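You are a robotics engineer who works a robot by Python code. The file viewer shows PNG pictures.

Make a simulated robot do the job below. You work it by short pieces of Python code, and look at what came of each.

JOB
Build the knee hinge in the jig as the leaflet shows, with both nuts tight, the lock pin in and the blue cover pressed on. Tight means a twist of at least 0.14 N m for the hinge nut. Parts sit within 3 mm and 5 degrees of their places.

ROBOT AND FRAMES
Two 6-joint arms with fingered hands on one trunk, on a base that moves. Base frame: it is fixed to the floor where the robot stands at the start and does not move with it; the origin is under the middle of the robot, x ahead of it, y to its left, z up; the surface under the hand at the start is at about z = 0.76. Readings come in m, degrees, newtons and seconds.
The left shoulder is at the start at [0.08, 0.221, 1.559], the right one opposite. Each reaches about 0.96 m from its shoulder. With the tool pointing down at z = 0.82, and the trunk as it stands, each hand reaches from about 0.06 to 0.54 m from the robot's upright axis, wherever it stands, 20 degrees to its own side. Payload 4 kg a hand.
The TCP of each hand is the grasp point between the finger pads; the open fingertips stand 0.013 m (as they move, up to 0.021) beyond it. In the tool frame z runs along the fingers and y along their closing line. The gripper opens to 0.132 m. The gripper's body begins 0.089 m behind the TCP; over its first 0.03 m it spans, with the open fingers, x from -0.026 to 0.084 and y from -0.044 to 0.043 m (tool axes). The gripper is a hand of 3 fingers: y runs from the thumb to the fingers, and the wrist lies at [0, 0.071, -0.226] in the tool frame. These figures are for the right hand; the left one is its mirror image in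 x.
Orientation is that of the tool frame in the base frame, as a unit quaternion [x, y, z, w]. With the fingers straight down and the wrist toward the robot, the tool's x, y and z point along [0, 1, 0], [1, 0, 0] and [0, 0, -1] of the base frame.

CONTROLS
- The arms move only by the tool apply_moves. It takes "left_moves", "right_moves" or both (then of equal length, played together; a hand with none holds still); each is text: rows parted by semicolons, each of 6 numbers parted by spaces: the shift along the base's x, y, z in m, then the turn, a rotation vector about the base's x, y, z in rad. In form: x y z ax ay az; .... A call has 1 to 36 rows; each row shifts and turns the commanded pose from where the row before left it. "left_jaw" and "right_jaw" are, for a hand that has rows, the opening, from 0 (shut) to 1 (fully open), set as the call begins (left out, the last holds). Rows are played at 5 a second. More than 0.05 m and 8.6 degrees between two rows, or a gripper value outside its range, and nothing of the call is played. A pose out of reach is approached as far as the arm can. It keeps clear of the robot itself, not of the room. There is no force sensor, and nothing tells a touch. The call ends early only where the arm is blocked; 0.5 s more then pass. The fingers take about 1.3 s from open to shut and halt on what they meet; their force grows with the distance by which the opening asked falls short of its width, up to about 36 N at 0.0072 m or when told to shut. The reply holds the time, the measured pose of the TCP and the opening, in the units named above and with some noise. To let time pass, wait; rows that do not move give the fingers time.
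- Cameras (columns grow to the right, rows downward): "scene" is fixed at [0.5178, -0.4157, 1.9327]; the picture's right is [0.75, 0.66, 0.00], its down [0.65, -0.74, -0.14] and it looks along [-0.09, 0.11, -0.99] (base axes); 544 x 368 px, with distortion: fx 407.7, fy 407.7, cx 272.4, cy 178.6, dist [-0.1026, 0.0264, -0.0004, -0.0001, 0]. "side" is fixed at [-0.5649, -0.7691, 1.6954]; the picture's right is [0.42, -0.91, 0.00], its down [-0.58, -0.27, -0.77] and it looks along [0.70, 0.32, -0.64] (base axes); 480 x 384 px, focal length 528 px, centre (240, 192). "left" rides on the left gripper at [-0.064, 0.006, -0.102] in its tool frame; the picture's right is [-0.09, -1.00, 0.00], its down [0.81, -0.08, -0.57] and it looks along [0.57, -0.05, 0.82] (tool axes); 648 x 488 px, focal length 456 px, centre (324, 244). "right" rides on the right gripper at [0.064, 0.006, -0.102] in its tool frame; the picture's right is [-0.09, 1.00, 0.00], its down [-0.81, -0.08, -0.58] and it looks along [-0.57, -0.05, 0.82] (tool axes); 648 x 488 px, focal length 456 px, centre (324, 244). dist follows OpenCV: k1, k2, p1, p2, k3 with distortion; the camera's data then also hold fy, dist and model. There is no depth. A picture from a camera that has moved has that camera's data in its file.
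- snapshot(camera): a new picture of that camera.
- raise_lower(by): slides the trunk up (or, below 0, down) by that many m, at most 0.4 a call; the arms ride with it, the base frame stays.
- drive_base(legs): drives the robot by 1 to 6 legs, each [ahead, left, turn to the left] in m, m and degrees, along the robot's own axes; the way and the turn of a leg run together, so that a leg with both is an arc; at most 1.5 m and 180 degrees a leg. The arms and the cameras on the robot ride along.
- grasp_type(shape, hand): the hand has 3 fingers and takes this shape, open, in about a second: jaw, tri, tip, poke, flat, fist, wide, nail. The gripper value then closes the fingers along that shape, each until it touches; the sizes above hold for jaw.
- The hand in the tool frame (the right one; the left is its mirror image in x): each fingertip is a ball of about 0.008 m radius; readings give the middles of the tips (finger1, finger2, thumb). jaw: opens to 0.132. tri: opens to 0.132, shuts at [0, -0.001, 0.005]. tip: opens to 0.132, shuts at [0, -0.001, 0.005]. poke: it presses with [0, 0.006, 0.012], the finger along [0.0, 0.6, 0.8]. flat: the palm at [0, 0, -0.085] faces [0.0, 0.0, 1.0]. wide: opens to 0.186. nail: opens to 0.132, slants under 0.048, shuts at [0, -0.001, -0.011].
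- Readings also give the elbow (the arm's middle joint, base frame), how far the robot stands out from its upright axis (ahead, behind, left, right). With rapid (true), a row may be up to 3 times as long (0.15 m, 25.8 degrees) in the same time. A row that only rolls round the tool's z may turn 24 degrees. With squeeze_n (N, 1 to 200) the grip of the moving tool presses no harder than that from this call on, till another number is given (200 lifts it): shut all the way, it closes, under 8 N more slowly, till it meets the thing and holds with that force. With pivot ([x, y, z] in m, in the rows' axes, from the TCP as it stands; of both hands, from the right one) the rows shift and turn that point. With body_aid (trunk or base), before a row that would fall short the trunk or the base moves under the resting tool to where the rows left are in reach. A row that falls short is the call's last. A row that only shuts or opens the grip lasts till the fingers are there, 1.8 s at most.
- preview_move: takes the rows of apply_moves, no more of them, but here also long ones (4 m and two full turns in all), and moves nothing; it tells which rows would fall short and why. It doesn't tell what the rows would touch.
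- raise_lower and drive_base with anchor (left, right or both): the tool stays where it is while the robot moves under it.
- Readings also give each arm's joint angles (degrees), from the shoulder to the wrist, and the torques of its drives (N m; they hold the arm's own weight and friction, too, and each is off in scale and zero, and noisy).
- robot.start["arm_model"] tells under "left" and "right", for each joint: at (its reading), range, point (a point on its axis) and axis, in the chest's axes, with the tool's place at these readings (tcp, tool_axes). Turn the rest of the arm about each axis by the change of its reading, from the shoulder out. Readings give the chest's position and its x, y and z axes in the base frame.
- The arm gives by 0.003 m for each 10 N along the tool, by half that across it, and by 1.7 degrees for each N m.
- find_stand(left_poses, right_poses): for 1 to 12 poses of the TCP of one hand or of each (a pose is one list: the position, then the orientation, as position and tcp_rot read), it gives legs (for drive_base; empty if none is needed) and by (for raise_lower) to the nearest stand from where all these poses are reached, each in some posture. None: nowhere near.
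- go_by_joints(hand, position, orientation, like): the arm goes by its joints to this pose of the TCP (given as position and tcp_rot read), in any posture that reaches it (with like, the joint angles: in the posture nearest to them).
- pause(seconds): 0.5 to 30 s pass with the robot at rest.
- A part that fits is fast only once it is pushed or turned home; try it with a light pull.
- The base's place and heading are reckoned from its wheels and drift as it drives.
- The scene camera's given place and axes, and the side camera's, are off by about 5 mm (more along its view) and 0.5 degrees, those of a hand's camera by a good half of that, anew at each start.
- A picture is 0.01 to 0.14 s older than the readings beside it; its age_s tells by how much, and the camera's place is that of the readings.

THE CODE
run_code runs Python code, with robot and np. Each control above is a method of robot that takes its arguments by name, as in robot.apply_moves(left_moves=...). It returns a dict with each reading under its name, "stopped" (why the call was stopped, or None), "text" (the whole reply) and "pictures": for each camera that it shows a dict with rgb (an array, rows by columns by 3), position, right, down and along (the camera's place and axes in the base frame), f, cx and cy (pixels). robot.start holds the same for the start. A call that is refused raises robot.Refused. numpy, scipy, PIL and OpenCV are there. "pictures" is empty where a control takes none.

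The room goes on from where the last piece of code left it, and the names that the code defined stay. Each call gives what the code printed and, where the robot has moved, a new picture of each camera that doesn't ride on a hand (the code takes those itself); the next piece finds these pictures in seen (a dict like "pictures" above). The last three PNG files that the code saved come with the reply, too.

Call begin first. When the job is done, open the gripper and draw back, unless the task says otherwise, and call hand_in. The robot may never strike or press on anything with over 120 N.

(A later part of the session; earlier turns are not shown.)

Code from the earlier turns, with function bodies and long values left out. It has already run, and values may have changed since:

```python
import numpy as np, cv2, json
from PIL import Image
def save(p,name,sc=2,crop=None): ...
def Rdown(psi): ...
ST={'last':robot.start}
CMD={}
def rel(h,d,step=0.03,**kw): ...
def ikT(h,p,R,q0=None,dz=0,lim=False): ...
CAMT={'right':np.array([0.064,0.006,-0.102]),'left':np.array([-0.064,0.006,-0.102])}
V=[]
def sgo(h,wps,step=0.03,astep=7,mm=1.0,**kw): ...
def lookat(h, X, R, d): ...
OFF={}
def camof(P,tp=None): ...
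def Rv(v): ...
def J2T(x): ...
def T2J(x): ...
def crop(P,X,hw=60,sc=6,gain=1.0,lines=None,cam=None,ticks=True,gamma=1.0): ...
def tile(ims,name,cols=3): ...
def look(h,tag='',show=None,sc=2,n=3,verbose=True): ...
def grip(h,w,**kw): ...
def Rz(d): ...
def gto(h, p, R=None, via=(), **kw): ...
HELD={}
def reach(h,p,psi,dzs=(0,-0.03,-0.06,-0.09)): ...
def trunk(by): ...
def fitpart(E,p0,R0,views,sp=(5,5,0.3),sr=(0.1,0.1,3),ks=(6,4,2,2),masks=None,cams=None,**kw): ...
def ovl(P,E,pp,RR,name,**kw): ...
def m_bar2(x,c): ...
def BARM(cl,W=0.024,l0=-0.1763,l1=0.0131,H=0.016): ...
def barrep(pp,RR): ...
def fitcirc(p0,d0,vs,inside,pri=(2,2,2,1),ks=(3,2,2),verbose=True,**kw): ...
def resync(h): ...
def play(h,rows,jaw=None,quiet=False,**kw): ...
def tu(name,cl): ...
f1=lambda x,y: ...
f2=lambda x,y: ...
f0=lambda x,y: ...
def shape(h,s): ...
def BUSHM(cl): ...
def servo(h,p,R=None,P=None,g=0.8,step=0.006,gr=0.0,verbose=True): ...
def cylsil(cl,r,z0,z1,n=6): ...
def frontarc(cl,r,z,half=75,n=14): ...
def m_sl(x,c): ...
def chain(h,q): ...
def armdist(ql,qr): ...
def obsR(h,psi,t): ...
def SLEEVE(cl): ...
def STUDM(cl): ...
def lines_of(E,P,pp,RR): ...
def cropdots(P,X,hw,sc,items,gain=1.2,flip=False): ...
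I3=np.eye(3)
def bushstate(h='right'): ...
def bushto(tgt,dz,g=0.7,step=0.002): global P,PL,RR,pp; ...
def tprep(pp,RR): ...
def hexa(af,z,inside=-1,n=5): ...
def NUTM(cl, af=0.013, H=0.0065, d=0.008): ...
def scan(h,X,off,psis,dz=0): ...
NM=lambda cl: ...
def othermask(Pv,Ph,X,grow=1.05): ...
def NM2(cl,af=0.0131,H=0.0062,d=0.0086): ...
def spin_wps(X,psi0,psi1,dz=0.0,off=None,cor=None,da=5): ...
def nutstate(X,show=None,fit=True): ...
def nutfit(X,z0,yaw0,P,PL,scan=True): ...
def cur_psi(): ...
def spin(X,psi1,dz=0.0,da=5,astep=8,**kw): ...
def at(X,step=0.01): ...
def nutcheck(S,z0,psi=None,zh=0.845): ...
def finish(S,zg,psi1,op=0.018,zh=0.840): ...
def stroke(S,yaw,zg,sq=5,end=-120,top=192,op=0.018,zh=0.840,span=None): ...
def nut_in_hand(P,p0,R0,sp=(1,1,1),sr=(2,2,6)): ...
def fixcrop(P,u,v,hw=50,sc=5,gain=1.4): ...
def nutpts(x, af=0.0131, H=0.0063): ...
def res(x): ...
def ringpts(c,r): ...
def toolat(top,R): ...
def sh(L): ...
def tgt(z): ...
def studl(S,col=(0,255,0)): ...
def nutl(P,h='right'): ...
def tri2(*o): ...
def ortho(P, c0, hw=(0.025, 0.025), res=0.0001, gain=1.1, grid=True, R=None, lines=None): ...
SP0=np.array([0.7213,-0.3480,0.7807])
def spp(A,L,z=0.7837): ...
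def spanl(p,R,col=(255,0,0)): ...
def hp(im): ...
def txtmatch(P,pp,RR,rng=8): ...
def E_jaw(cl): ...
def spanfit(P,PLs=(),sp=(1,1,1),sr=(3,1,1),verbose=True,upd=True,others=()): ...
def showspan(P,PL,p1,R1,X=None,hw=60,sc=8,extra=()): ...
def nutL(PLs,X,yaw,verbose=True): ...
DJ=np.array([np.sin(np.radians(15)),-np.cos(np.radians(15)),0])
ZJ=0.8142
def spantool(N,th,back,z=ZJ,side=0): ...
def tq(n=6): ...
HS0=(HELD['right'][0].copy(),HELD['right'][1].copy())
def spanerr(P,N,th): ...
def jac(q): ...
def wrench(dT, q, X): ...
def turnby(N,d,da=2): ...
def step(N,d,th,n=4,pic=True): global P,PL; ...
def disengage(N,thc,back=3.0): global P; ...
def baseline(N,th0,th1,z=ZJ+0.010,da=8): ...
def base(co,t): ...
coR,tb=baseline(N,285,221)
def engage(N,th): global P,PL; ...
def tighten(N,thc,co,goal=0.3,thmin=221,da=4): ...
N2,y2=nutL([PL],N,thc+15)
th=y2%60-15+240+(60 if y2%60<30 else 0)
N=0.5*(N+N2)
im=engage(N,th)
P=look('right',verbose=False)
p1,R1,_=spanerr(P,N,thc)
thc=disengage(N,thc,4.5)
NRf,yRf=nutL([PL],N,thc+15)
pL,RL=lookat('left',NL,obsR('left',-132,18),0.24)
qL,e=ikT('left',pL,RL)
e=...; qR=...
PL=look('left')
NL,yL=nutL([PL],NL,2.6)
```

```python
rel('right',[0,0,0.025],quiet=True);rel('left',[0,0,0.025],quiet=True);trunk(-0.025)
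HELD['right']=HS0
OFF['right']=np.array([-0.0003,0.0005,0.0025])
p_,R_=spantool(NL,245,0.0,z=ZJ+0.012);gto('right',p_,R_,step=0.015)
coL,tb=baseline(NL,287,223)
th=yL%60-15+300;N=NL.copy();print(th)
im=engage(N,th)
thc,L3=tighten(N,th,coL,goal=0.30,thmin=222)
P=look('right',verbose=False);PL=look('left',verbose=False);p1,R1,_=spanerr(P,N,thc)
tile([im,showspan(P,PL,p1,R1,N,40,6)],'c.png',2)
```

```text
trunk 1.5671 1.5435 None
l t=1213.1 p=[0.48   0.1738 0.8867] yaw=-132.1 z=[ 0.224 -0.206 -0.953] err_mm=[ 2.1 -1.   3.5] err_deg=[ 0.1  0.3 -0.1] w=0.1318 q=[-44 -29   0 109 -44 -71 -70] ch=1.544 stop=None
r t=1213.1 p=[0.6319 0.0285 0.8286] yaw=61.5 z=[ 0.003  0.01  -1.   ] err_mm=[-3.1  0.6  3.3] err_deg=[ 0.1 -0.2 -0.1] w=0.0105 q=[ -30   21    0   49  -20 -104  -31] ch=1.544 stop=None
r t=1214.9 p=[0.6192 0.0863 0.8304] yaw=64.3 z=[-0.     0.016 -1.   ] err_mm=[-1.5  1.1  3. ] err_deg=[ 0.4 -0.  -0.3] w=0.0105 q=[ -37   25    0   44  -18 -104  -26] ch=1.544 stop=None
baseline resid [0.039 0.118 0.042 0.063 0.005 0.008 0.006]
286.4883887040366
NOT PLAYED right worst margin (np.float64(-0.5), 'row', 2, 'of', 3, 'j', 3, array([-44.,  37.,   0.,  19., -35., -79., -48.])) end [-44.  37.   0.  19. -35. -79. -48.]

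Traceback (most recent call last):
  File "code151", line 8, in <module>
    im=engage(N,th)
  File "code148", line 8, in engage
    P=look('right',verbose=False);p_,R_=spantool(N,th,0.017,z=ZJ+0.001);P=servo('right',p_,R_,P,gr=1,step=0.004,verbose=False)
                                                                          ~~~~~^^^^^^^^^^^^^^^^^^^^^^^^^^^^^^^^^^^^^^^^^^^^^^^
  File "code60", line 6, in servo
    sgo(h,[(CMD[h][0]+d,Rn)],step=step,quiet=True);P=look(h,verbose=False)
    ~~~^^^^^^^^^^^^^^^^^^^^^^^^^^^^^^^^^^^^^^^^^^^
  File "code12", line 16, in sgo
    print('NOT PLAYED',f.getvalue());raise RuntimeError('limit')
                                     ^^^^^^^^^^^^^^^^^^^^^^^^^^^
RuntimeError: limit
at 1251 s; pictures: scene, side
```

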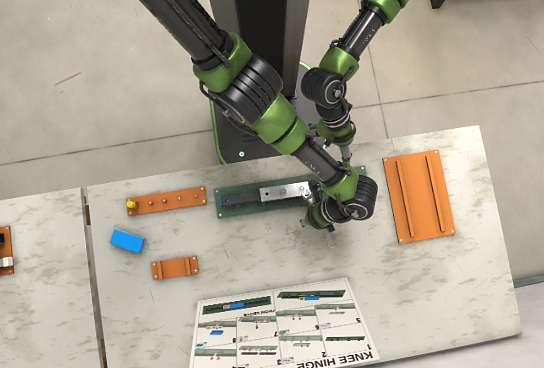

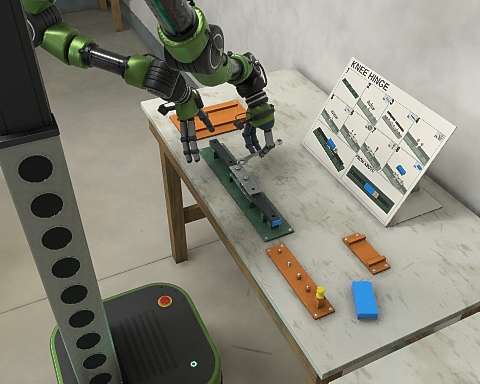

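```python
rel('right',[0,0,0.012],quiet=True);rel('left',[0,0,0.012],quiet=True);trunk(-0.012)
im=engage(N,th)
thc,L3=tighten(N,th,coL,goal=0.30,thmin=223)
P=look('right',verbose=False);PL=look('left',verbose=False);p1,R1,_=spanerr(P,N,thc)
tile([im,showspan(P,PL,p1,R1,N,40,6)],'c.png',2)
```

```text
trunk 1.5436 1.5324 None
l t=1253.5 p=[0.4783 0.1729 0.8859] yaw=-132.1 z=[ 0.224 -0.206 -0.953] err_mm=[ 0.4 -1.9  2.7] err_deg=[ 0.1  0.3 -0.1] w=0.1318 q=[-44 -30   0 112 -43 -72 -71] ch=1.532 stop=None
r t=1253.5 p=[0.6381 0.1429 0.8291] yaw=106.0 z=[-0.006  0.006 -1.   ] err_mm=[-0.5 -0.   3.7] err_deg=[-0.1 -0.1 -0.1] w=0.0099 q=[-44  28   0  40 -34 -89 -55] ch=1.532 stop=None
  jaw: along -14.57 side 1.27 z 814.03  th 287.17 (want 286.49) in hand d [-0.37 -0.53  0.32] [ 0.33  0.56 -0.81] tq [-0.14, -0.46, -0.02]
  jaw: along -13.34 side 0.33 z 813.33  th 286.92 (want 286.49) in hand d [-0.25 -0.26  0.25] [ 0.34  0.44 -0.54] tq [-0.13, -0.35, 0.07]
  jaw: along -10.63 side 0.16 z 814.29  th 286.65 (want 286.49) in hand d [-0.18  0.04  0.19] [ 0.32  0.4  -0.29] tq [-0.19, -0.5, -0.03]
  jaw: along -8.26 side 0.21 z 814.55  th 286.51 (want 286.49) in hand d [-0.17  0.21  0.22] [ 0.35  0.36 -0.13] tq [-0.23, -0.52, -0.03]
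  jaw: along -4.20 side 0.09 z 813.64  th 286.22 (want 286.49) in hand d [-0.15  0.53  0.19] [0.25 0.37 0.13] tq [-0.23, -0.51, -0.04]
  jaw: along -0.41 side 0.21 z 814.15  th 286.40 (want 286.49) in hand d [-0.15  0.33  0.21] [ 0.29  0.35 -0.03] tq [-0.21, -0.5, -0.03]
th 282.5 M 0.04 F [ 1.1 -0.6 -0. ] | th 278.5 M 0.05 F [-0.1 -1.1  0.1] | th 274.5 M 0.07 F [ 0.9 -1.  -0.1] | th 270.5 M 0.05 F [ 0.2 -1.2 -0.3] | th 266.5 M 0.06 F [ 0.6 -1.2 -0.1] | th 262.5 M 0.09 F [ 1.4 -1.3 -0.1] | th 258.5 M 0.06 F [-1.  -1.3 -0.2] | th 254.5 M 0.09 F [-0.3 -1.5 -0.2] | th 250.5 M 0.11 F [ 0.3 -1.6  0.1] | th 246.5 M 0.09 F [-1.3 -1.4 -0.3] | th 242.5 M 0.08 F [-1.  -1.7  0. ] | th 238.5 M 0.10 F [-1.1 -1.5 -0.1] | th 234.5 M 0.13 F [-0.6 -2.2 -0.1] | th 230.5 M 0.16 F [-1.2 -2.2 -0.2] | th 226.5 M 0.18 F [-0.7 -2.5 -0.1] | th 223.0 M 0.17 F [-1.4 -2.  -0.1] | 
  jaw: along 0.23 side 0.08 z 814.38  th 222.93 (want 223.00) in hand d [-0.05  0.75  0.2 ] [0.28 0.42 0.09] tq [-0.09, -1.14, 0.07]
at 1298 s; pictures: scene, side, c.png
```

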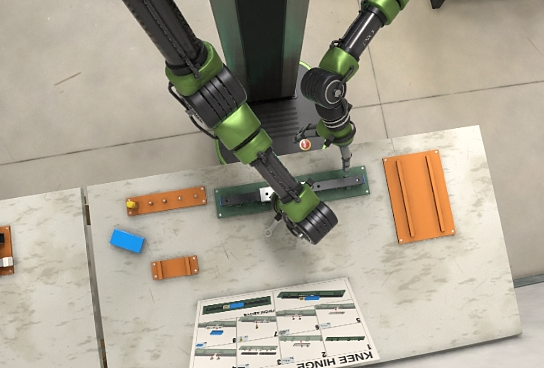

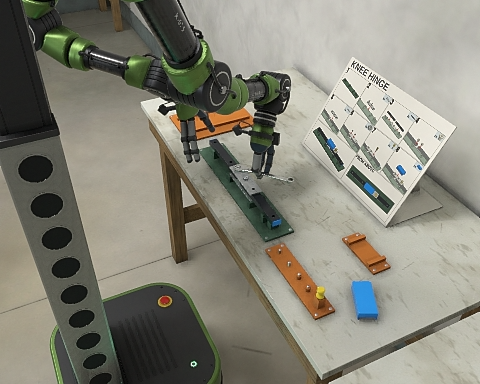

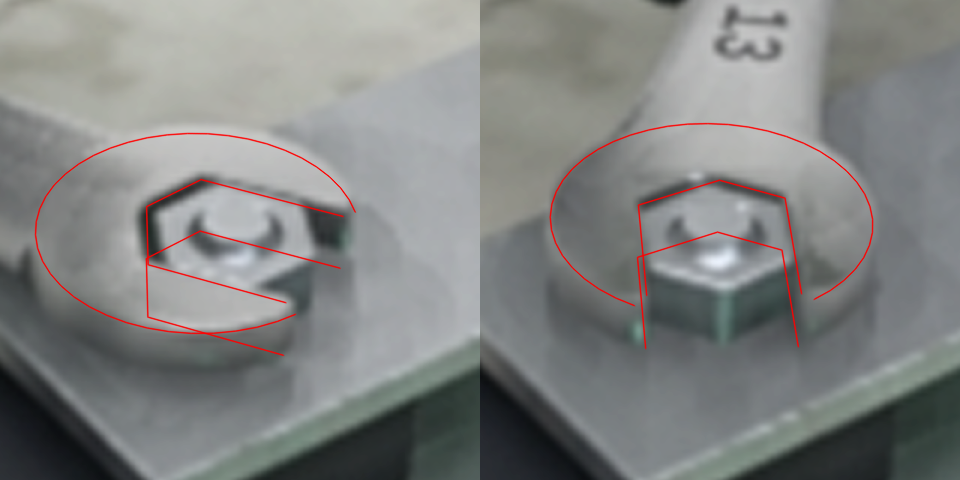

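```python
thc=disengage(N,thc,3.5)
PL=look('left',verbose=False);N2,y2=nutL([PL],N,thc+15)
th=y2%60-15+240+(60 if y2%60<30 else 0);print(th)
N=0.5*(N+N2);im=engage(N,th)
thc,L4=tighten(N,th,coL,goal=0.30,thmin=222)
P=look('right',verbose=False);PL=look('left',verbose=False);p1,R1,_=spanerr(P,N,thc)
tile([im,showspan(P,PL,p1,R1,N,40,6)],'c.png',2)
```

```text
jaw: along -15.87 side 2.67 z 814.84  th 226.79 (want 226.50) in hand d [-0.25  0.15  0.26] [ 0.27  0.53 -0.36] tq [0.03, -0.62, -0.07]
nut [  0.1   25.07 817.48] yaw -119.1
285.8996171874808
  jaw: along -15.22 side 0.16 z 814.54  th 286.23 (want 285.90) in hand d [-0.16  0.31  0.23] [ 0.43  0.4  -0.14] tq [-0.13, -0.34, 0.08]
  jaw: along -12.42 side 0.09 z 813.71  th 285.58 (want 285.90) in hand d [-0.08  1.03  0.23] [0.27 0.32 0.46] tq [-0.22, -0.5, 0.0]
  jaw: along -10.85 side 0.02 z 813.64  th 286.16 (want 285.90) in hand d [-0.11  0.34  0.21] [ 0.28  0.35 -0.12] tq [-0.15, -0.47, 0.0]
  jaw: along -8.62 side 0.08 z 814.89  th 286.22 (want 285.90) in hand d [-0.11  0.33  0.19] [ 0.27  0.35 -0.12] tq [-0.16, -0.51, -0.04]
  jaw: along -4.02 side 0.22 z 814.08  th 286.21 (want 285.90) in hand d [-0.12  0.36  0.22] [ 0.12  0.35 -0.12] tq [-0.18, -0.53, 0.02]
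  jaw: along -0.27 side 0.04 z 814.04  th 285.82 (want 285.90) in hand d [-0.05  0.82  0.2 ] [0.3  0.29 0.25] tq [-0.29, -0.57, -0.03]
th 281.9 M 0.14 F [-0.5 -2.6 -0.1] | th 277.9 M 0.13 F [-1.  -2.7 -0.3] | th 273.9 M 0.12 F [-1.6 -2.6 -0.3] | th 269.9 M 0.14 F [-1.2 -2.6 -0.2] | th 265.9 M 0.16 F [-1.2 -2.9 -0.3] | th 261.9 M 0.22 F [-1.8 -3.2 -0.2] | th 257.9 M 0.20 F [-1.3 -2.8 -0. ] | th 253.9 M 0.22 F [-1.1 -3.6 -0.4] | th 249.9 M 0.24 F [-0.9 -3.4 -0.5] | th 245.9 M 0.23 F [-1.2 -3.5 -0.3] | th 241.9 M 0.26 F [-1.8 -3.7 -0.5] | th 237.9 M 0.29 F [-1.4 -3.6 -0.2] | th 233.9 M 0.27 F [-2.2 -3.6 -0.1] | th 229.9 M 0.30 F [-2.4 -3.8 -0.2] | th 225.9 M 0.29 F [-3.6 -2.8 -0.2] | th 222.0 M 0.30 F [-3.2 -3.1 -0.5] | 
  jaw: along -0.18 side 0.28 z 813.62  th 222.82 (want 222.00) in hand d [-0.21  0.12  0.26] [ 0.27  0.53 -0.53] tq [-0.07, -1.63, 0.04]
at 1351 s; pictures: scene, side, c.png
```

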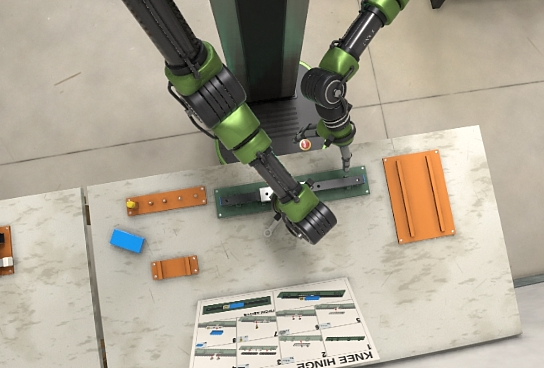

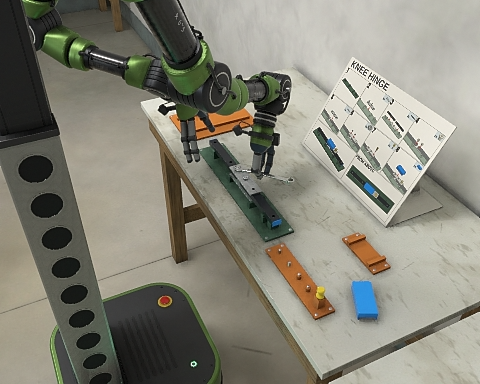

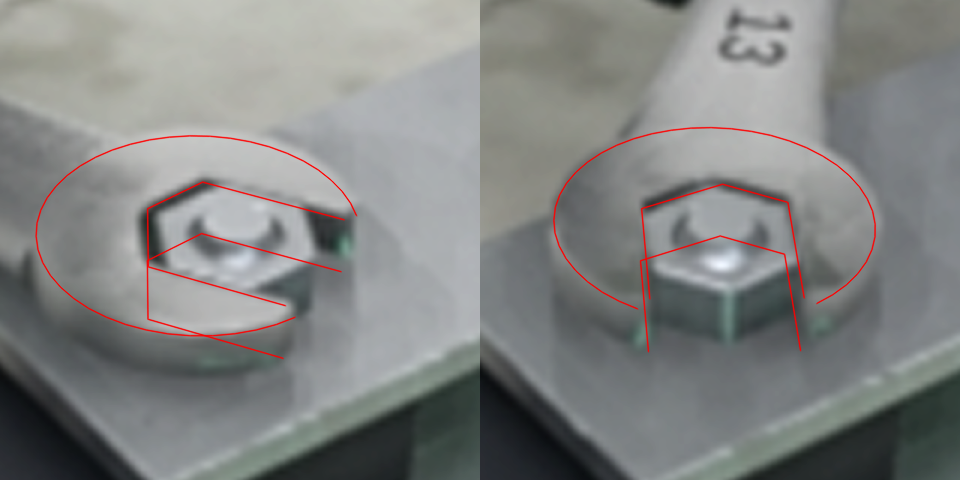

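```python
thc=disengage(N,thc,4.5)
PL=look('left',verbose=False);NLf,yLf=nutL([PL],N,thc+15);print('left final yaw',yLf%60);nutL([PL],NRf,yRf)
rel('left',[0,0,-0.0],quiet=True);trunk(0.035)
rel('left',[0,0,-0.02],quiet=True)
w=[(np.array([0.625,0.03,0.845])-OFF['right'],Rdown(46)),(np.array([0.615,-0.01,0.845])-OFF['right'],Rdown(0)),(np.array([0.62,-0.06,0.845])-OFF['right'],Rdown(-90)),(np.array([0.65,-0.12,0.88])-OFF['right'],Rdown(-120))]
sgo('right',w,step=0.02,astep=5)
rel('left',[0,0,0.035],quiet=True);trunk(-0.035)
OFF['right']=np.array([0.0,0.0006,0.0018])
HELD['right']=HS0;P=look('right');spanfit(P,sp=(.5,1,.2),sr=(.5,.2,1.5))
a,b=HELD['right'];Rp=I3@b.T;pp_=SP0-Rp@a
gto('right',pp_+[0,0,0.025],Rp,via=[([0.70,-0.24,0.84],Rdown(-155))],step=0.02,astep=5)
P=look('right');p1,R1=spanfit(P,sp=(.5,1,.2),sr=(.5,.2,1.5));print(p1-SP0)
Image.fromarray(crop(P,P['tool'][0],240,2,1.1,lines=spanl(SP0,I3,(0,255,0))+spanl(p1,R1))).save('c.png')
```

```text
jaw: along -15.74 side 1.84 z 814.03  th 226.81 (want 226.50) in hand d [-0.2   0.14  0.23] [ 0.27  0.52 -0.14] tq [0.02, -0.51, -0.04]
nut [ -0.23  25.02 817.47] yaw -117.8
left final yaw 2.2398905713914274
nut [ -0.37 -25.09 817.47] yaw -101.9
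trunk 1.5309 1.564 None
l t=1356.2 p=[0.4793 0.1729 0.9206] yaw=-132.1 z=[ 0.224 -0.206 -0.953] err_mm=[ 1.4 -1.9  2.4] err_deg=[ 0.1  0.3 -0.1] w=0.1318 q=[-44 -30   0 112 -43 -72 -71] ch=1.564 stop=None
r t=1356.2 p=[0.6215 0.0578 0.8614] yaw=46.3 z=[ 0.006  0.012 -1.   ] err_mm=[-0.5 -1.5  1.7] err_deg=[ 0.  -0.1 -0. ] w=0.0101 q=[ -32   22    0   50  -10 -110  -15] ch=1.564 stop=None
r t=1365.0 p=[ 0.6484 -0.1232  0.8796] yaw=-120.0 z=[ 0.002  0.    -1.   ] err_mm=[-1.5 -3.5  2.1] err_deg=[ 0.  -0.1 -0. ] w=0.0101 q=[  5  -2   0  84  39 -68 104] ch=1.565 stop=None
trunk 1.5651 1.5316 None
l t=1367.8 p=[0.4787 0.1727 0.9007] yaw=-132.1 z=[ 0.224 -0.204 -0.953] err_mm=[ 0.8 -2.1  2.5] err_deg=[ 0.2  0.3 -0.1] w=0.1318 q=[-44 -30   0 114 -43 -74 -73] ch=1.532 stop=None
r t=1367.8 p=[ 0.6483 -0.1211  0.8452] yaw=-120.0 z=[ 0.002  0.    -1.   ] err_mm=[-1.6 -1.4  2.7] err_deg=[ 0.  -0.1 -0. ] w=0.0101 q=[  5  -1   0  84  39 -68 104] ch=1.532 stop=None
#527 right n=267 e=0.08 d=[-0.2  -1.01  0.29  0.03 -0.02 -0.08] tool=[ 648.89 -121.38  845.11] true-cmd=[-0.99 -1.67  2.61] [ 0.09 -0.12 -0.1 ]
  span dx [-0.13  0.24  0.03  0.3   0.66 -0.13] sd [0.06 0.05 0.16 0.34 0.05 0.03] ncc [0.99, 0.93, 0.89] up [-0.015 -0.01   1.   ]
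r t=1370.9 p=[ 0.7193 -0.2824  0.8104] yaw=179.5 z=[-0.012  0.008 -1.   ] err_mm=[-0.7 -2.3  2. ] err_deg=[ 0.  -0.1  0. ] w=0.0101 q=[ 18  10   0  64  19 -38 151] ch=1.531 stop=None
#528 right n=116 e=0.08 d=[ 0.31 -1.18 -0.14 -0.   -0.   -0.03] tool=[ 720.03 -282.03  810.43] true-cmd=[ 0.   -1.98  2.01] [ 0.04 -0.1   0.02]
  span dx [ 0.05 -0.02 -0.12  0.14  0.04 -0.01] sd [0.06 0.05 0.16 0.38 0.06 0.03] ncc [0.99, 0.99, 0.97] up [-0.004  0.     1.   ]
[ 0.0001 -0.0026  0.0253]
at 1371 s; pictures: scene, side, c.png
```

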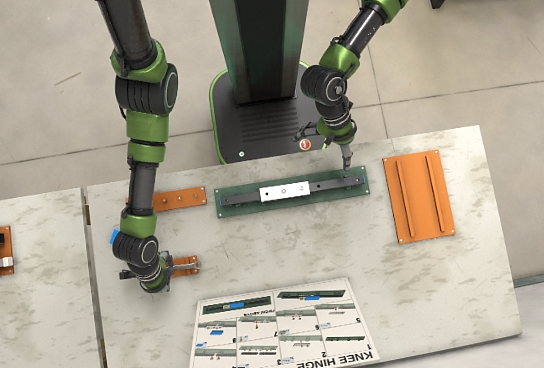

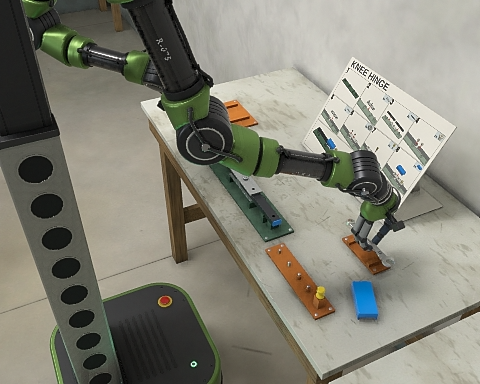

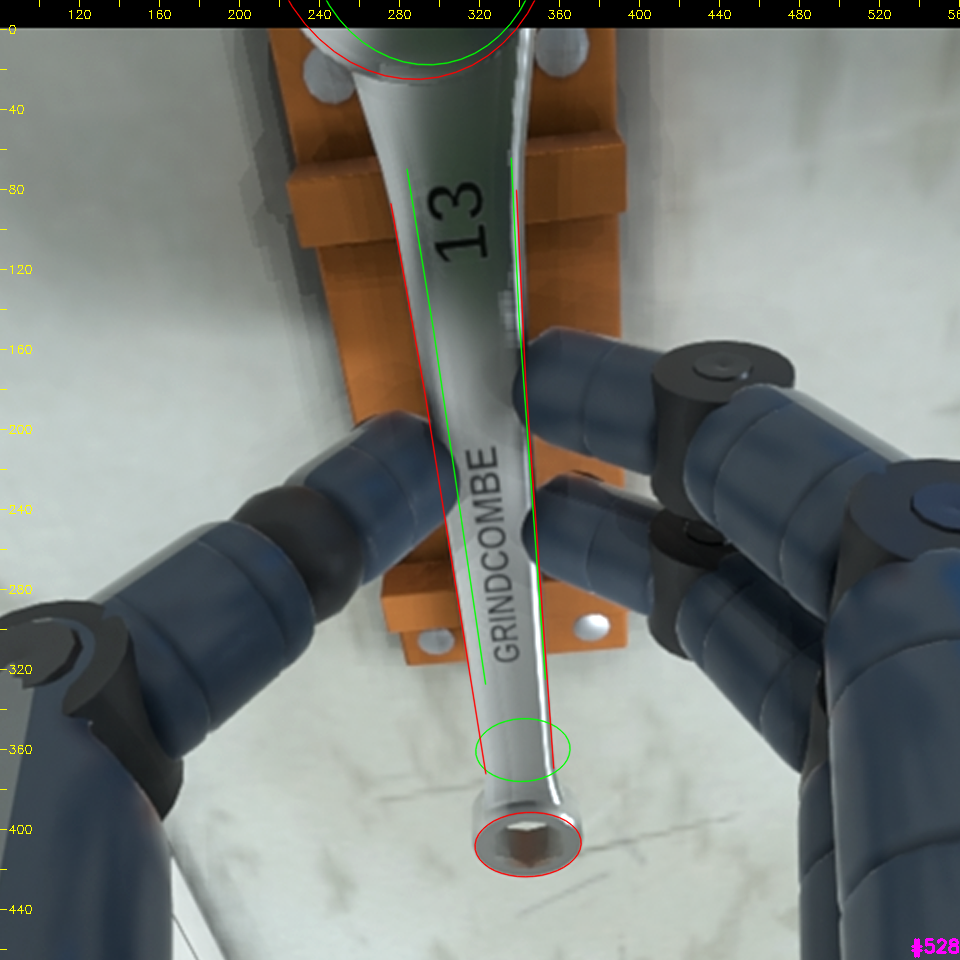

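```python
a,b=HELD['right'];Rp=I3@b.T;pp_=SP0-Rp@a
P=servo('right',pp_+[0,0,0.005],Rp,P,gr=1,step=0.006,g=1)
P=servo('right',pp_+[0,0,0.001],Rp,P,step=0.002)
P=servo('right',pp_+[0,0,-0.0003],Rp,P,step=0.001)
grip('right',0.034,n=5)
rel('right',[0,0,0.04],0.008,quiet=True)
OFF['right']=np.array([0.0,-0.0018,0.002])
grip('right',0.09,n=1)
gto('right',[0.718,-0.32,0.83],Rdown(-180),quiet=True);P=look('right')
Image.fromarray(crop(P,[0.72,-0.29,0.78],240,2,1.1,lines=spanl(SP0,I3,(0,255,0)))).save('c.png')
```

```text
servo err [-1.42  0.06 -0.16] [-0.14 -0.24  0.11] n 39 true-cmd [-1.41 -1.92  1.85]
  servo err [-0.01 -0.63  0.65] [-0.12 -0.16  0.08] n 33 true-cmd [-1.14 -2.56  2.5 ]
  servo err [ 0.11 -0.3  -1.07] [-0.05  0.16  0.03] n 29 true-cmd [-1.03 -2.73  1.43]
r t=1376.3 p=[ 0.72   -0.2797  0.7846] yaw=179.5 z=[-0.021  0.008 -1.   ] err_mm=[-1.1 -2.7  2.2] err_deg=[0.  0.2 0.1] w=0.0347 q=[ 18  13   0  56  21 -33 148] ch=1.531 stop=None
  tips [[0.0119, 0.0251, 0.0046], [-0.0124, 0.0257, 0.0051], [-0.0001, -0.0248, 0.0044]]
r t=1378.9 p=[ 0.7199 -0.2778  0.8247] yaw=179.7 z=[-0.023  0.007 -1.   ] err_mm=[-1.2 -0.9  2.3] err_deg=[-0.   0.3  0.2] w=0.0889 q=[ 18   9   0  68  17 -41 153] ch=1.531 stop=None
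  tips [[0.0114, 0.0527, 0.0054], [-0.0113, 0.0535, 0.0053], [0.0007, -0.0538, 0.0039]]
#532 right n=240 e=0.06 d=[-0.41 -0.88 -0.52 -0.01  0.03  0.01] tool=[ 716.27 -320.71  829.46] true-cmd=[-1.73 -2.51  1.46] [ 0.26 -0.02  0.07]
at 1380 s; pictures: scene, side, c.png
```

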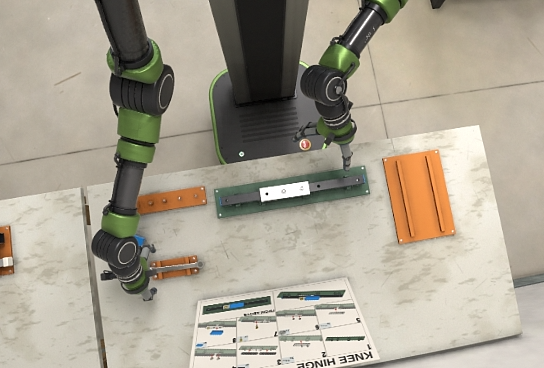

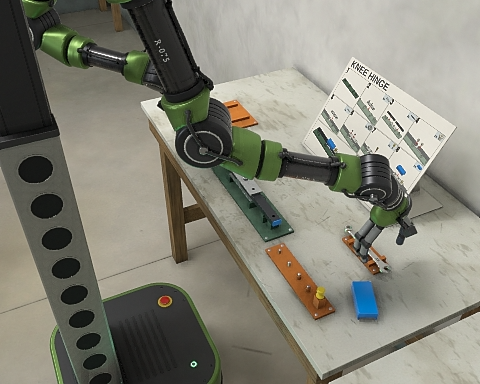

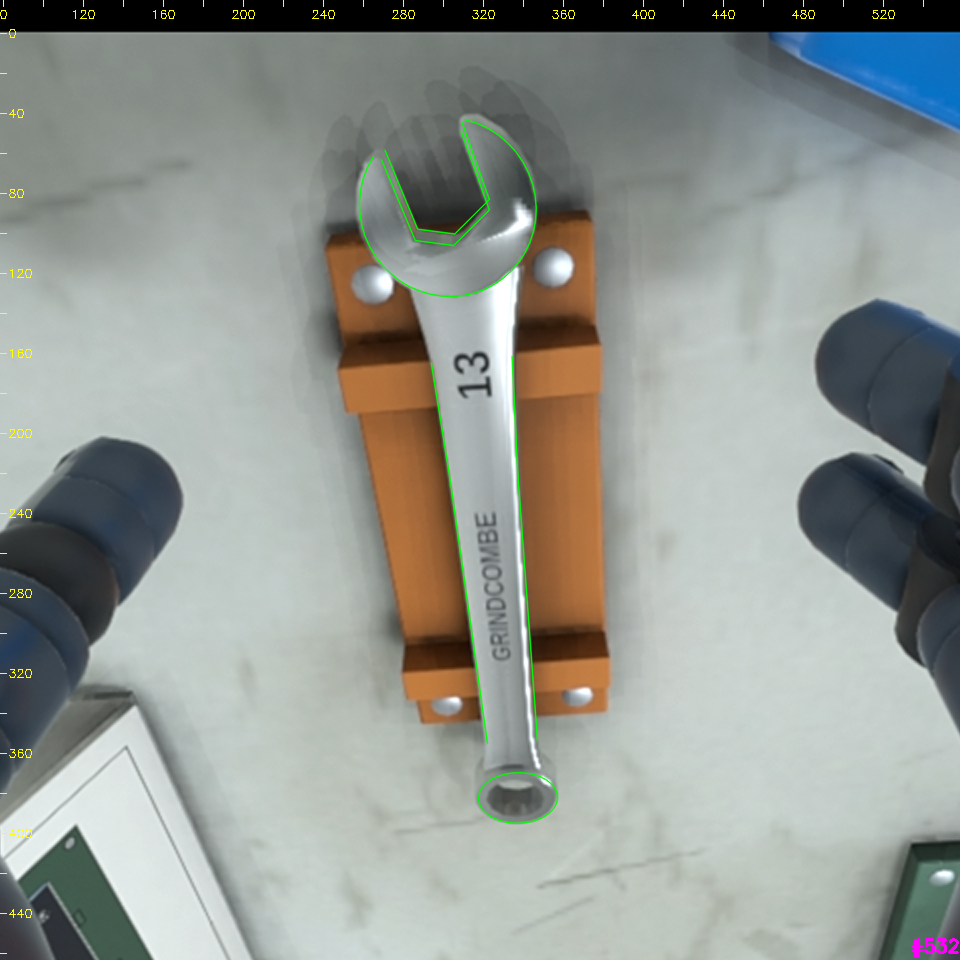

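```python
OFF['right']=np.array([-0.001,-0.002,0.0018])
grip('right',0.125,n=1)
cv_=[]
gto('right',[0.63,-0.40,0.86],Rdown(-180),via=[([0.70,-0.34,0.86],Rdown(-180))],quiet=True);cv_.append(look('right'))
gto('right',[0.60,-0.39,0.86],Rdown(-115),quiet=True);cv_.append(look('right'))
gto('right',[0.54,-0.37,0.86],Rdown(-90),quiet=True);cv_.append(look('right'))
for i,P in enumerate(cv_): save(P,'s%d.png'%i,2)
```

```text
r t=1380.6 p=[ 0.716  -0.3183  0.8299] yaw=-179.9 z=[ 0.001  0.002 -1.   ] err_mm=[-2.  -0.1  1.9] err_deg=[ 0.1 -0.   0.1] w=0.1249 q=[ 23  10   0  67  23 -42 144] ch=1.531 stop=None
  tips [[0.0126, 0.0706, 0.0049], [-0.0127, 0.0713, 0.0049], [0.0003, -0.0717, 0.0044]]
#533 right n=377 e=0.05 d=[ 0.54 -0.02 -0.16  0.08 -0.   -0.03] tool=[ 630.44 -399.94  860.14] true-cmd=[-0.56 -1.94  1.94] [ 0.26 -0.14  0.09]
#534 right n=100 e=0.07 d=[-0.34 -0.37  0.16  0.    0.04 -0.03] tool=[ 599.68 -390.39  860.04] true-cmd=[-1.32 -2.39  1.84] [ 0.01 -0.15 -0.28]
#535 right n=15 e=0.18 d=[-0.59 -0.22  0.36 -0.03  0.03 -0.05] tool=[ 539.03 -370.45  861.04] true-cmd=[-1.97 -2.45  2.84] [ 0.01 -0.1  -0.06]
at 1386 s; pictures: scene, side, s0.png, s1.png, s2.png
```

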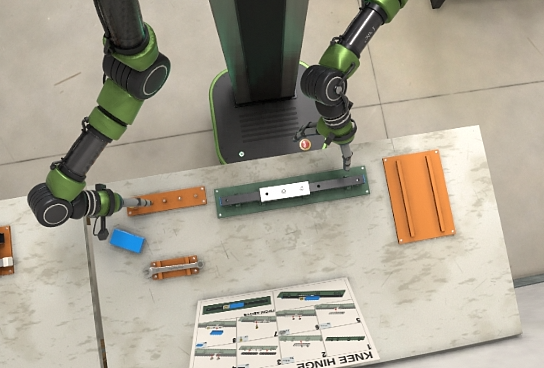

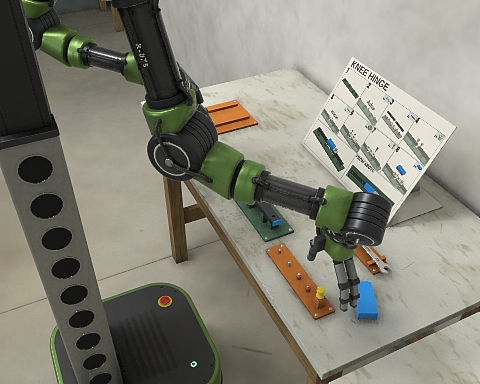

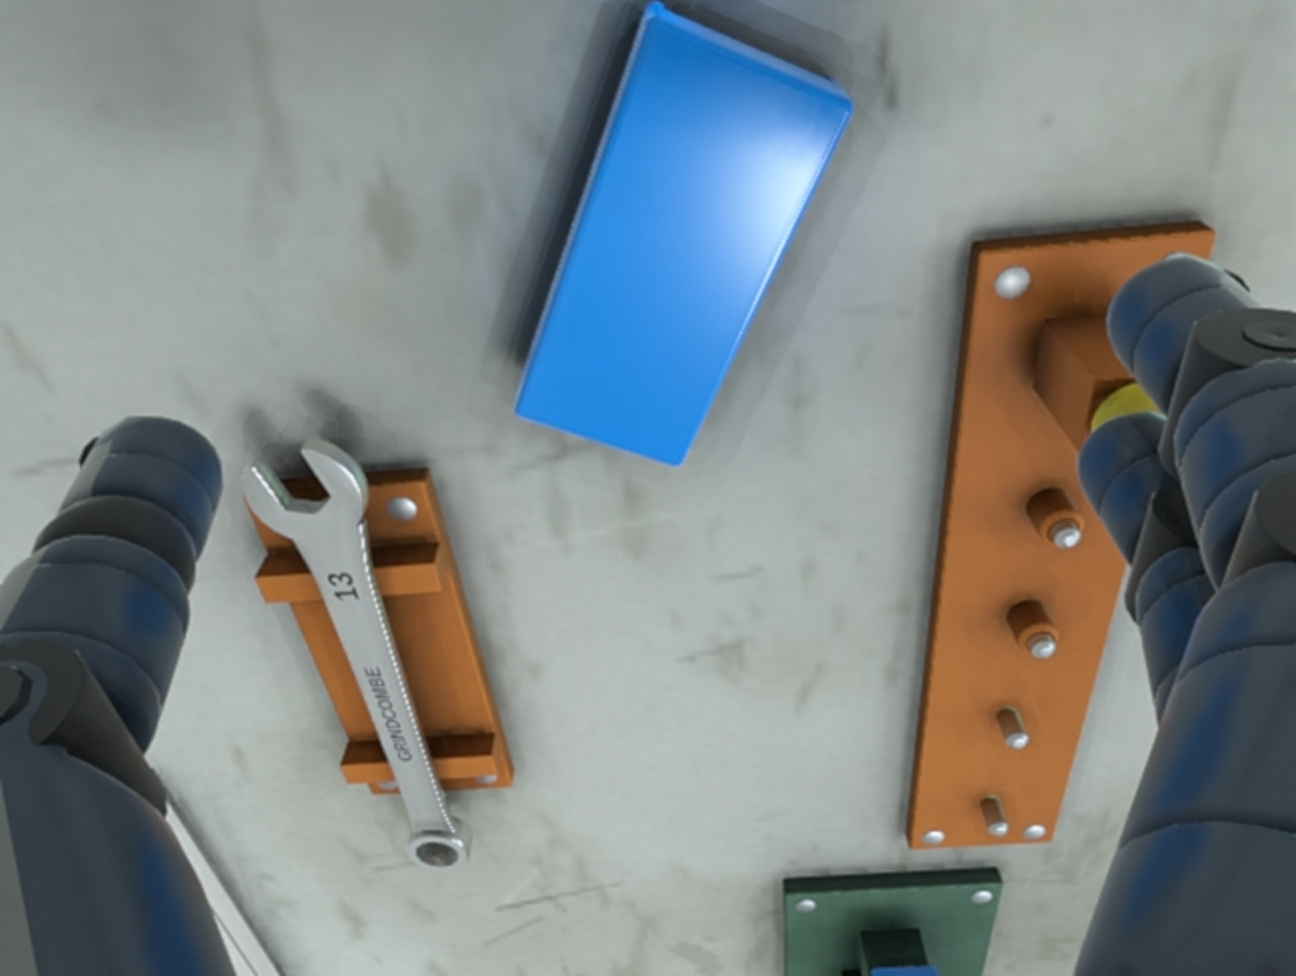

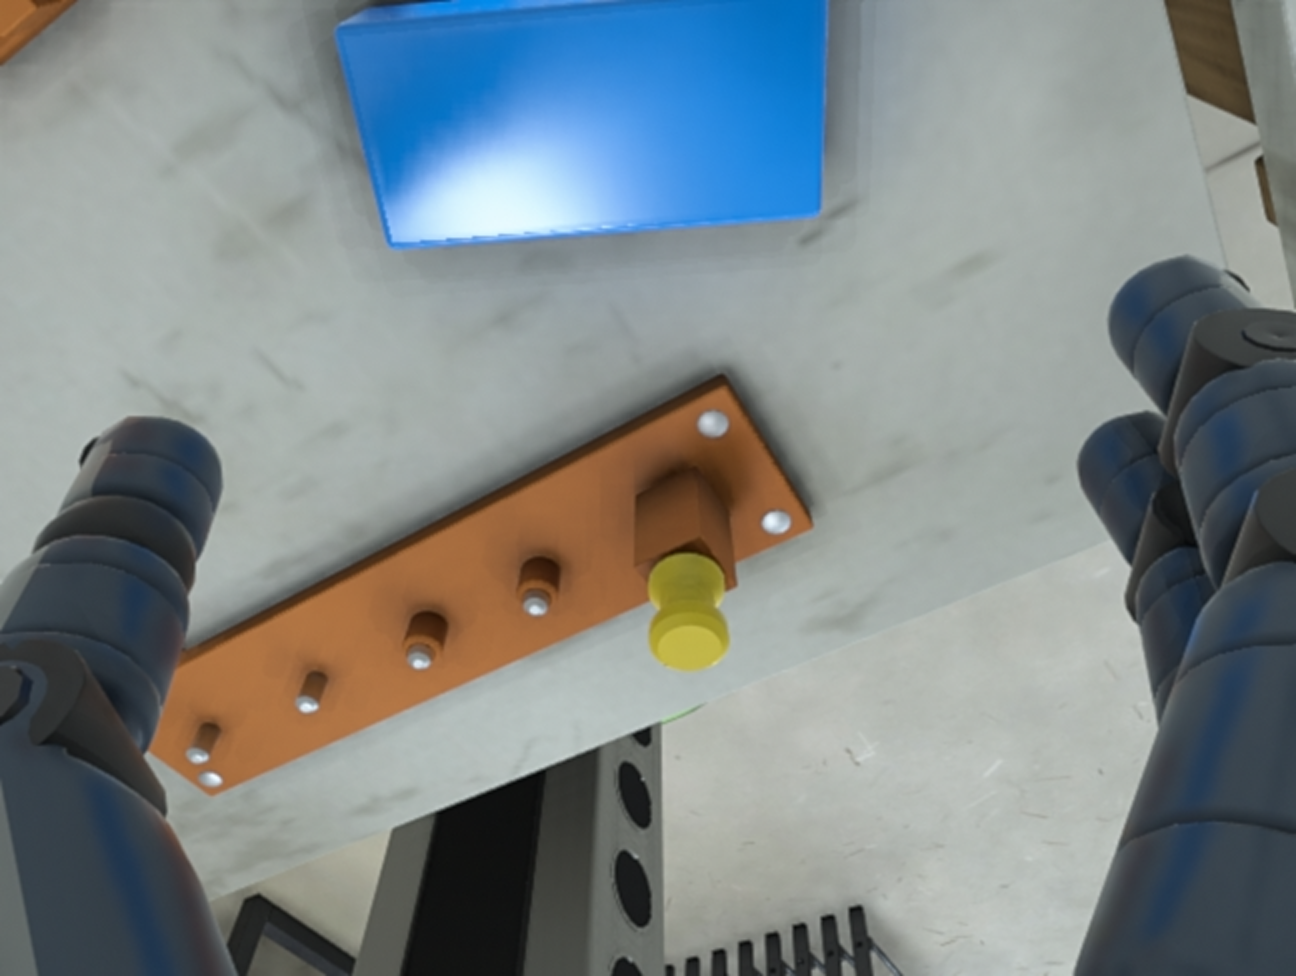

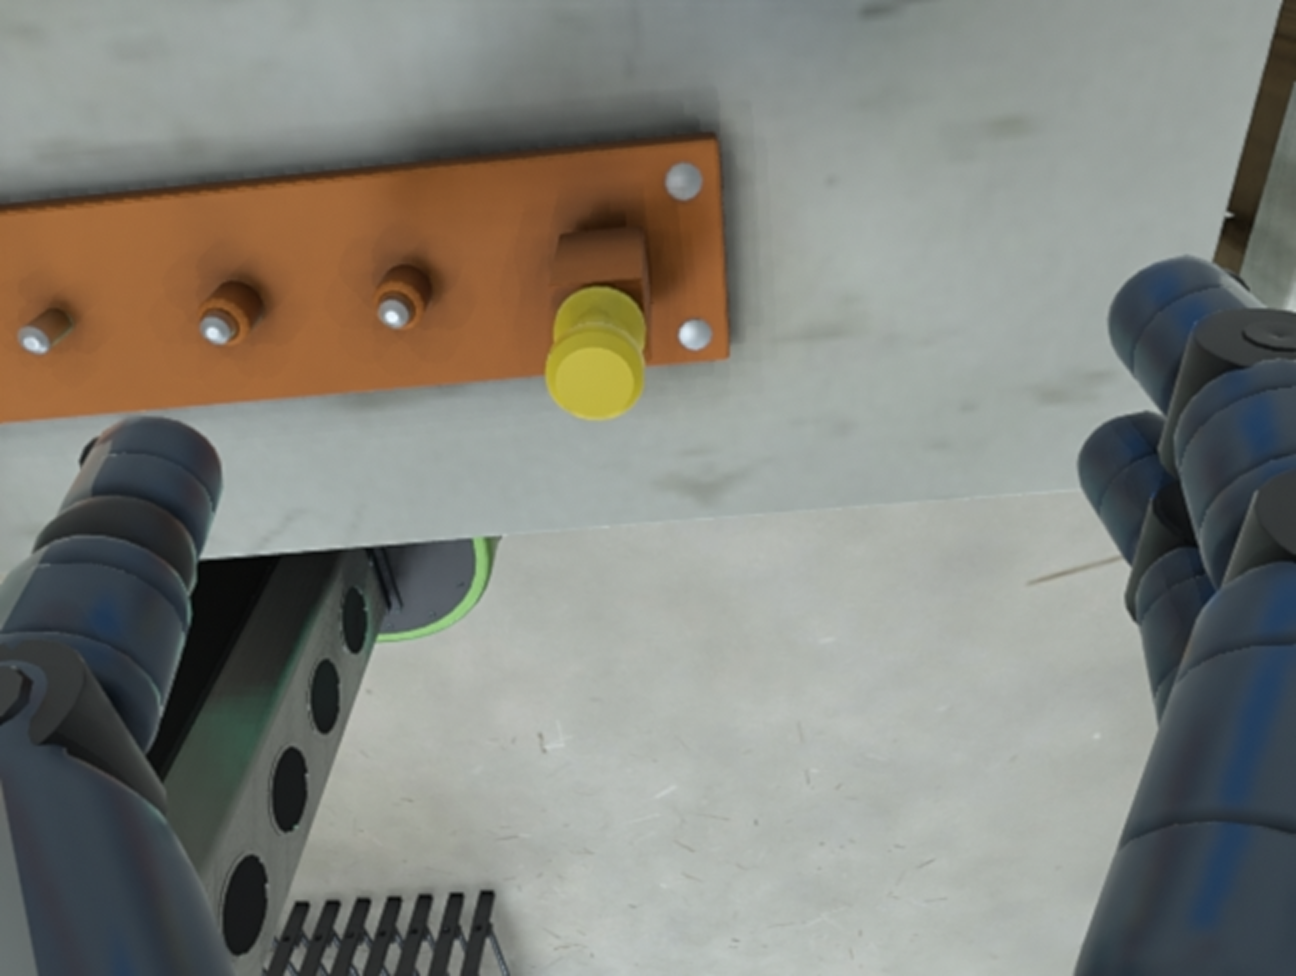

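```python
LH=J2T([0.0002,-0.0723,0.8111])
lv=[]
R=Rdown(-90);p_=np.r_[LH[:2],0.86]-R@[0.064,0.006,0]*np.array([1,1,0])
# camera straight above the hole needs a tilt of the hand: lean so the hole is well inside the picture
for psi,t in ((-90,-18),(-135,-18)):
    R=Rdown(psi)@Rv([0,np.radians(-t),0]);c=LH+[0,0,0.165];p_=c-R@CAMT['right'];print(p_,R[:,2])
    q,e=ikT('right',p_,R);print(q.round(0),e,armdist(ST['last']['left_joint angles'],q))
PK=np.array([0.5293,-0.3601,0.8216])
tile([crop(Q,PK-[0,0,0.012],60,5,1.2) for Q in (V[403],V[534],V[535])],'c.png',3)
```

```text
[0.5286 0.0219 0.8593] [ 0.309   0.     -0.9511]
[-26. -21.   0. 101.  37. -53.  94.] 4.600611505442621e-06 0.18738867978649962
[0.5414 0.0409 0.8593] [ 0.2185 -0.2185 -0.9511]
[-44. -15.   0.  97. -20. -42. 183.] 1.7129529954606253e-07 0.13477652268269963
at 1386 s; pictures: c.png
```

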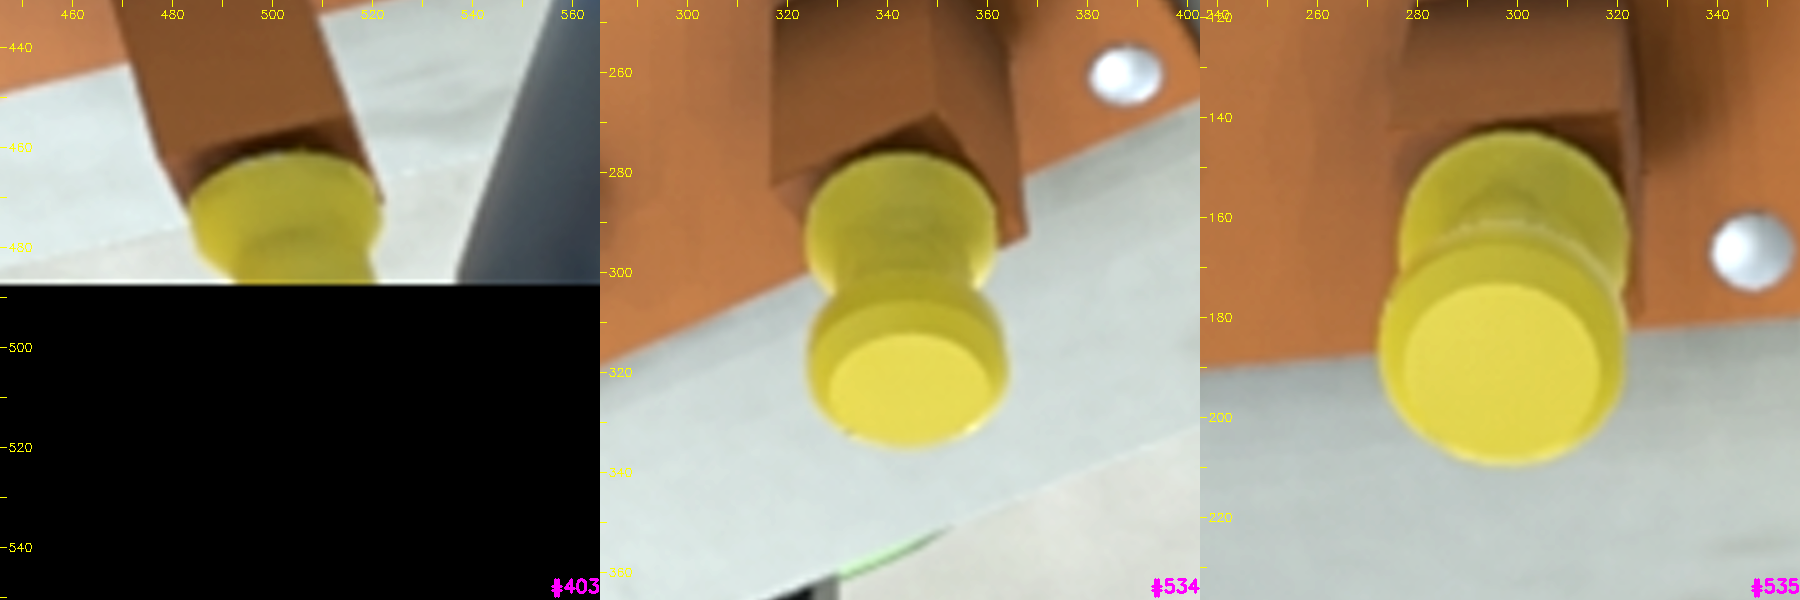

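```python
grip('right',0.05,n=1)
R=Rdown(-90)@Rv([0,np.radians(18),0]);c=LH+[0,0,0.165];p_=c-R@CAMT['right']
gto('right',p_,R,via=[([0.55,-0.2,0.865],Rdown(-95))]);P=look('right')
P=servo('right',p_,R,P,g=1);print(camof(P)[0]-LH)
PL=look('left')
save(P,'r.png',1.5)
Hc,d=fitcirc(LH,8.4,[P,PL],+1,pri=(2,2,0.1,1));print((T2J(Hc)*1e3).round(2),d)
tile([crop(P,LH,25,14,1.0,lines=[ringpts(Hc,d/2e3)]),crop(P,LH,25,14,3.0,gamma=0.6)],'c.png',2)
```

```text
r t=1388.3 p=[ 0.5388 -0.3704  0.8613] yaw=-90.0 z=[ 0.002  0.001 -1.   ] err_mm=[-2.2 -2.4  3.1] err_deg=[ 0.  -0.1  0. ] w=0.0493 q=[  45    5    0   78   29 -112   49] ch=1.532 stop=None
  tips [[0.0121, 0.0331, 0.0053], [-0.012, 0.0322, 0.0051], [0.0008, -0.0339, 0.0043]]
r t=1392.4 p=[0.5262 0.0219 0.8588] yaw=-89.8 z=[ 0.311  0.    -0.95 ] err_mm=[-3.3 -2.   1.3] err_deg=[-0.  -0.1  0.2] w=0.0497 q=[-26 -21   0 102  37 -52  94] ch=1.532 stop=None
#536 right n=42 e=0.13 d=[-0.05  0.87 -0.07  0.01  0.    0.  ] tool=[527.8   22.74 859.13] true-cmd=[-1.78 -1.19  1.62] [-0.02 -0.07  0.1 ]
  servo err [0.47 0.01 0.54] [-0.08 -0.12  0.16] n 36 true-cmd [-1.31 -1.18  2.16]
[ 0.0029 -0.0008  0.1708]
#538 left n=543 e=0.04 d=[-0.35 -0.73  0.4  -0.07  0.01  0.01] tool=[478.67 173.07 900.65] true-cmd=[ 0.76 -1.74  2.47] [ 0.1   0.34 -0.07]
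n 64 med px 0.15 inl 0.81 x [556.99  16.31 811.2    8.26] sd [0.03 0.03 0.07 0.04]
[ -0.74 -71.91 811.2 ] 8.26238054842331
at 1393 s; pictures: scene, side, r.png, c.png
```

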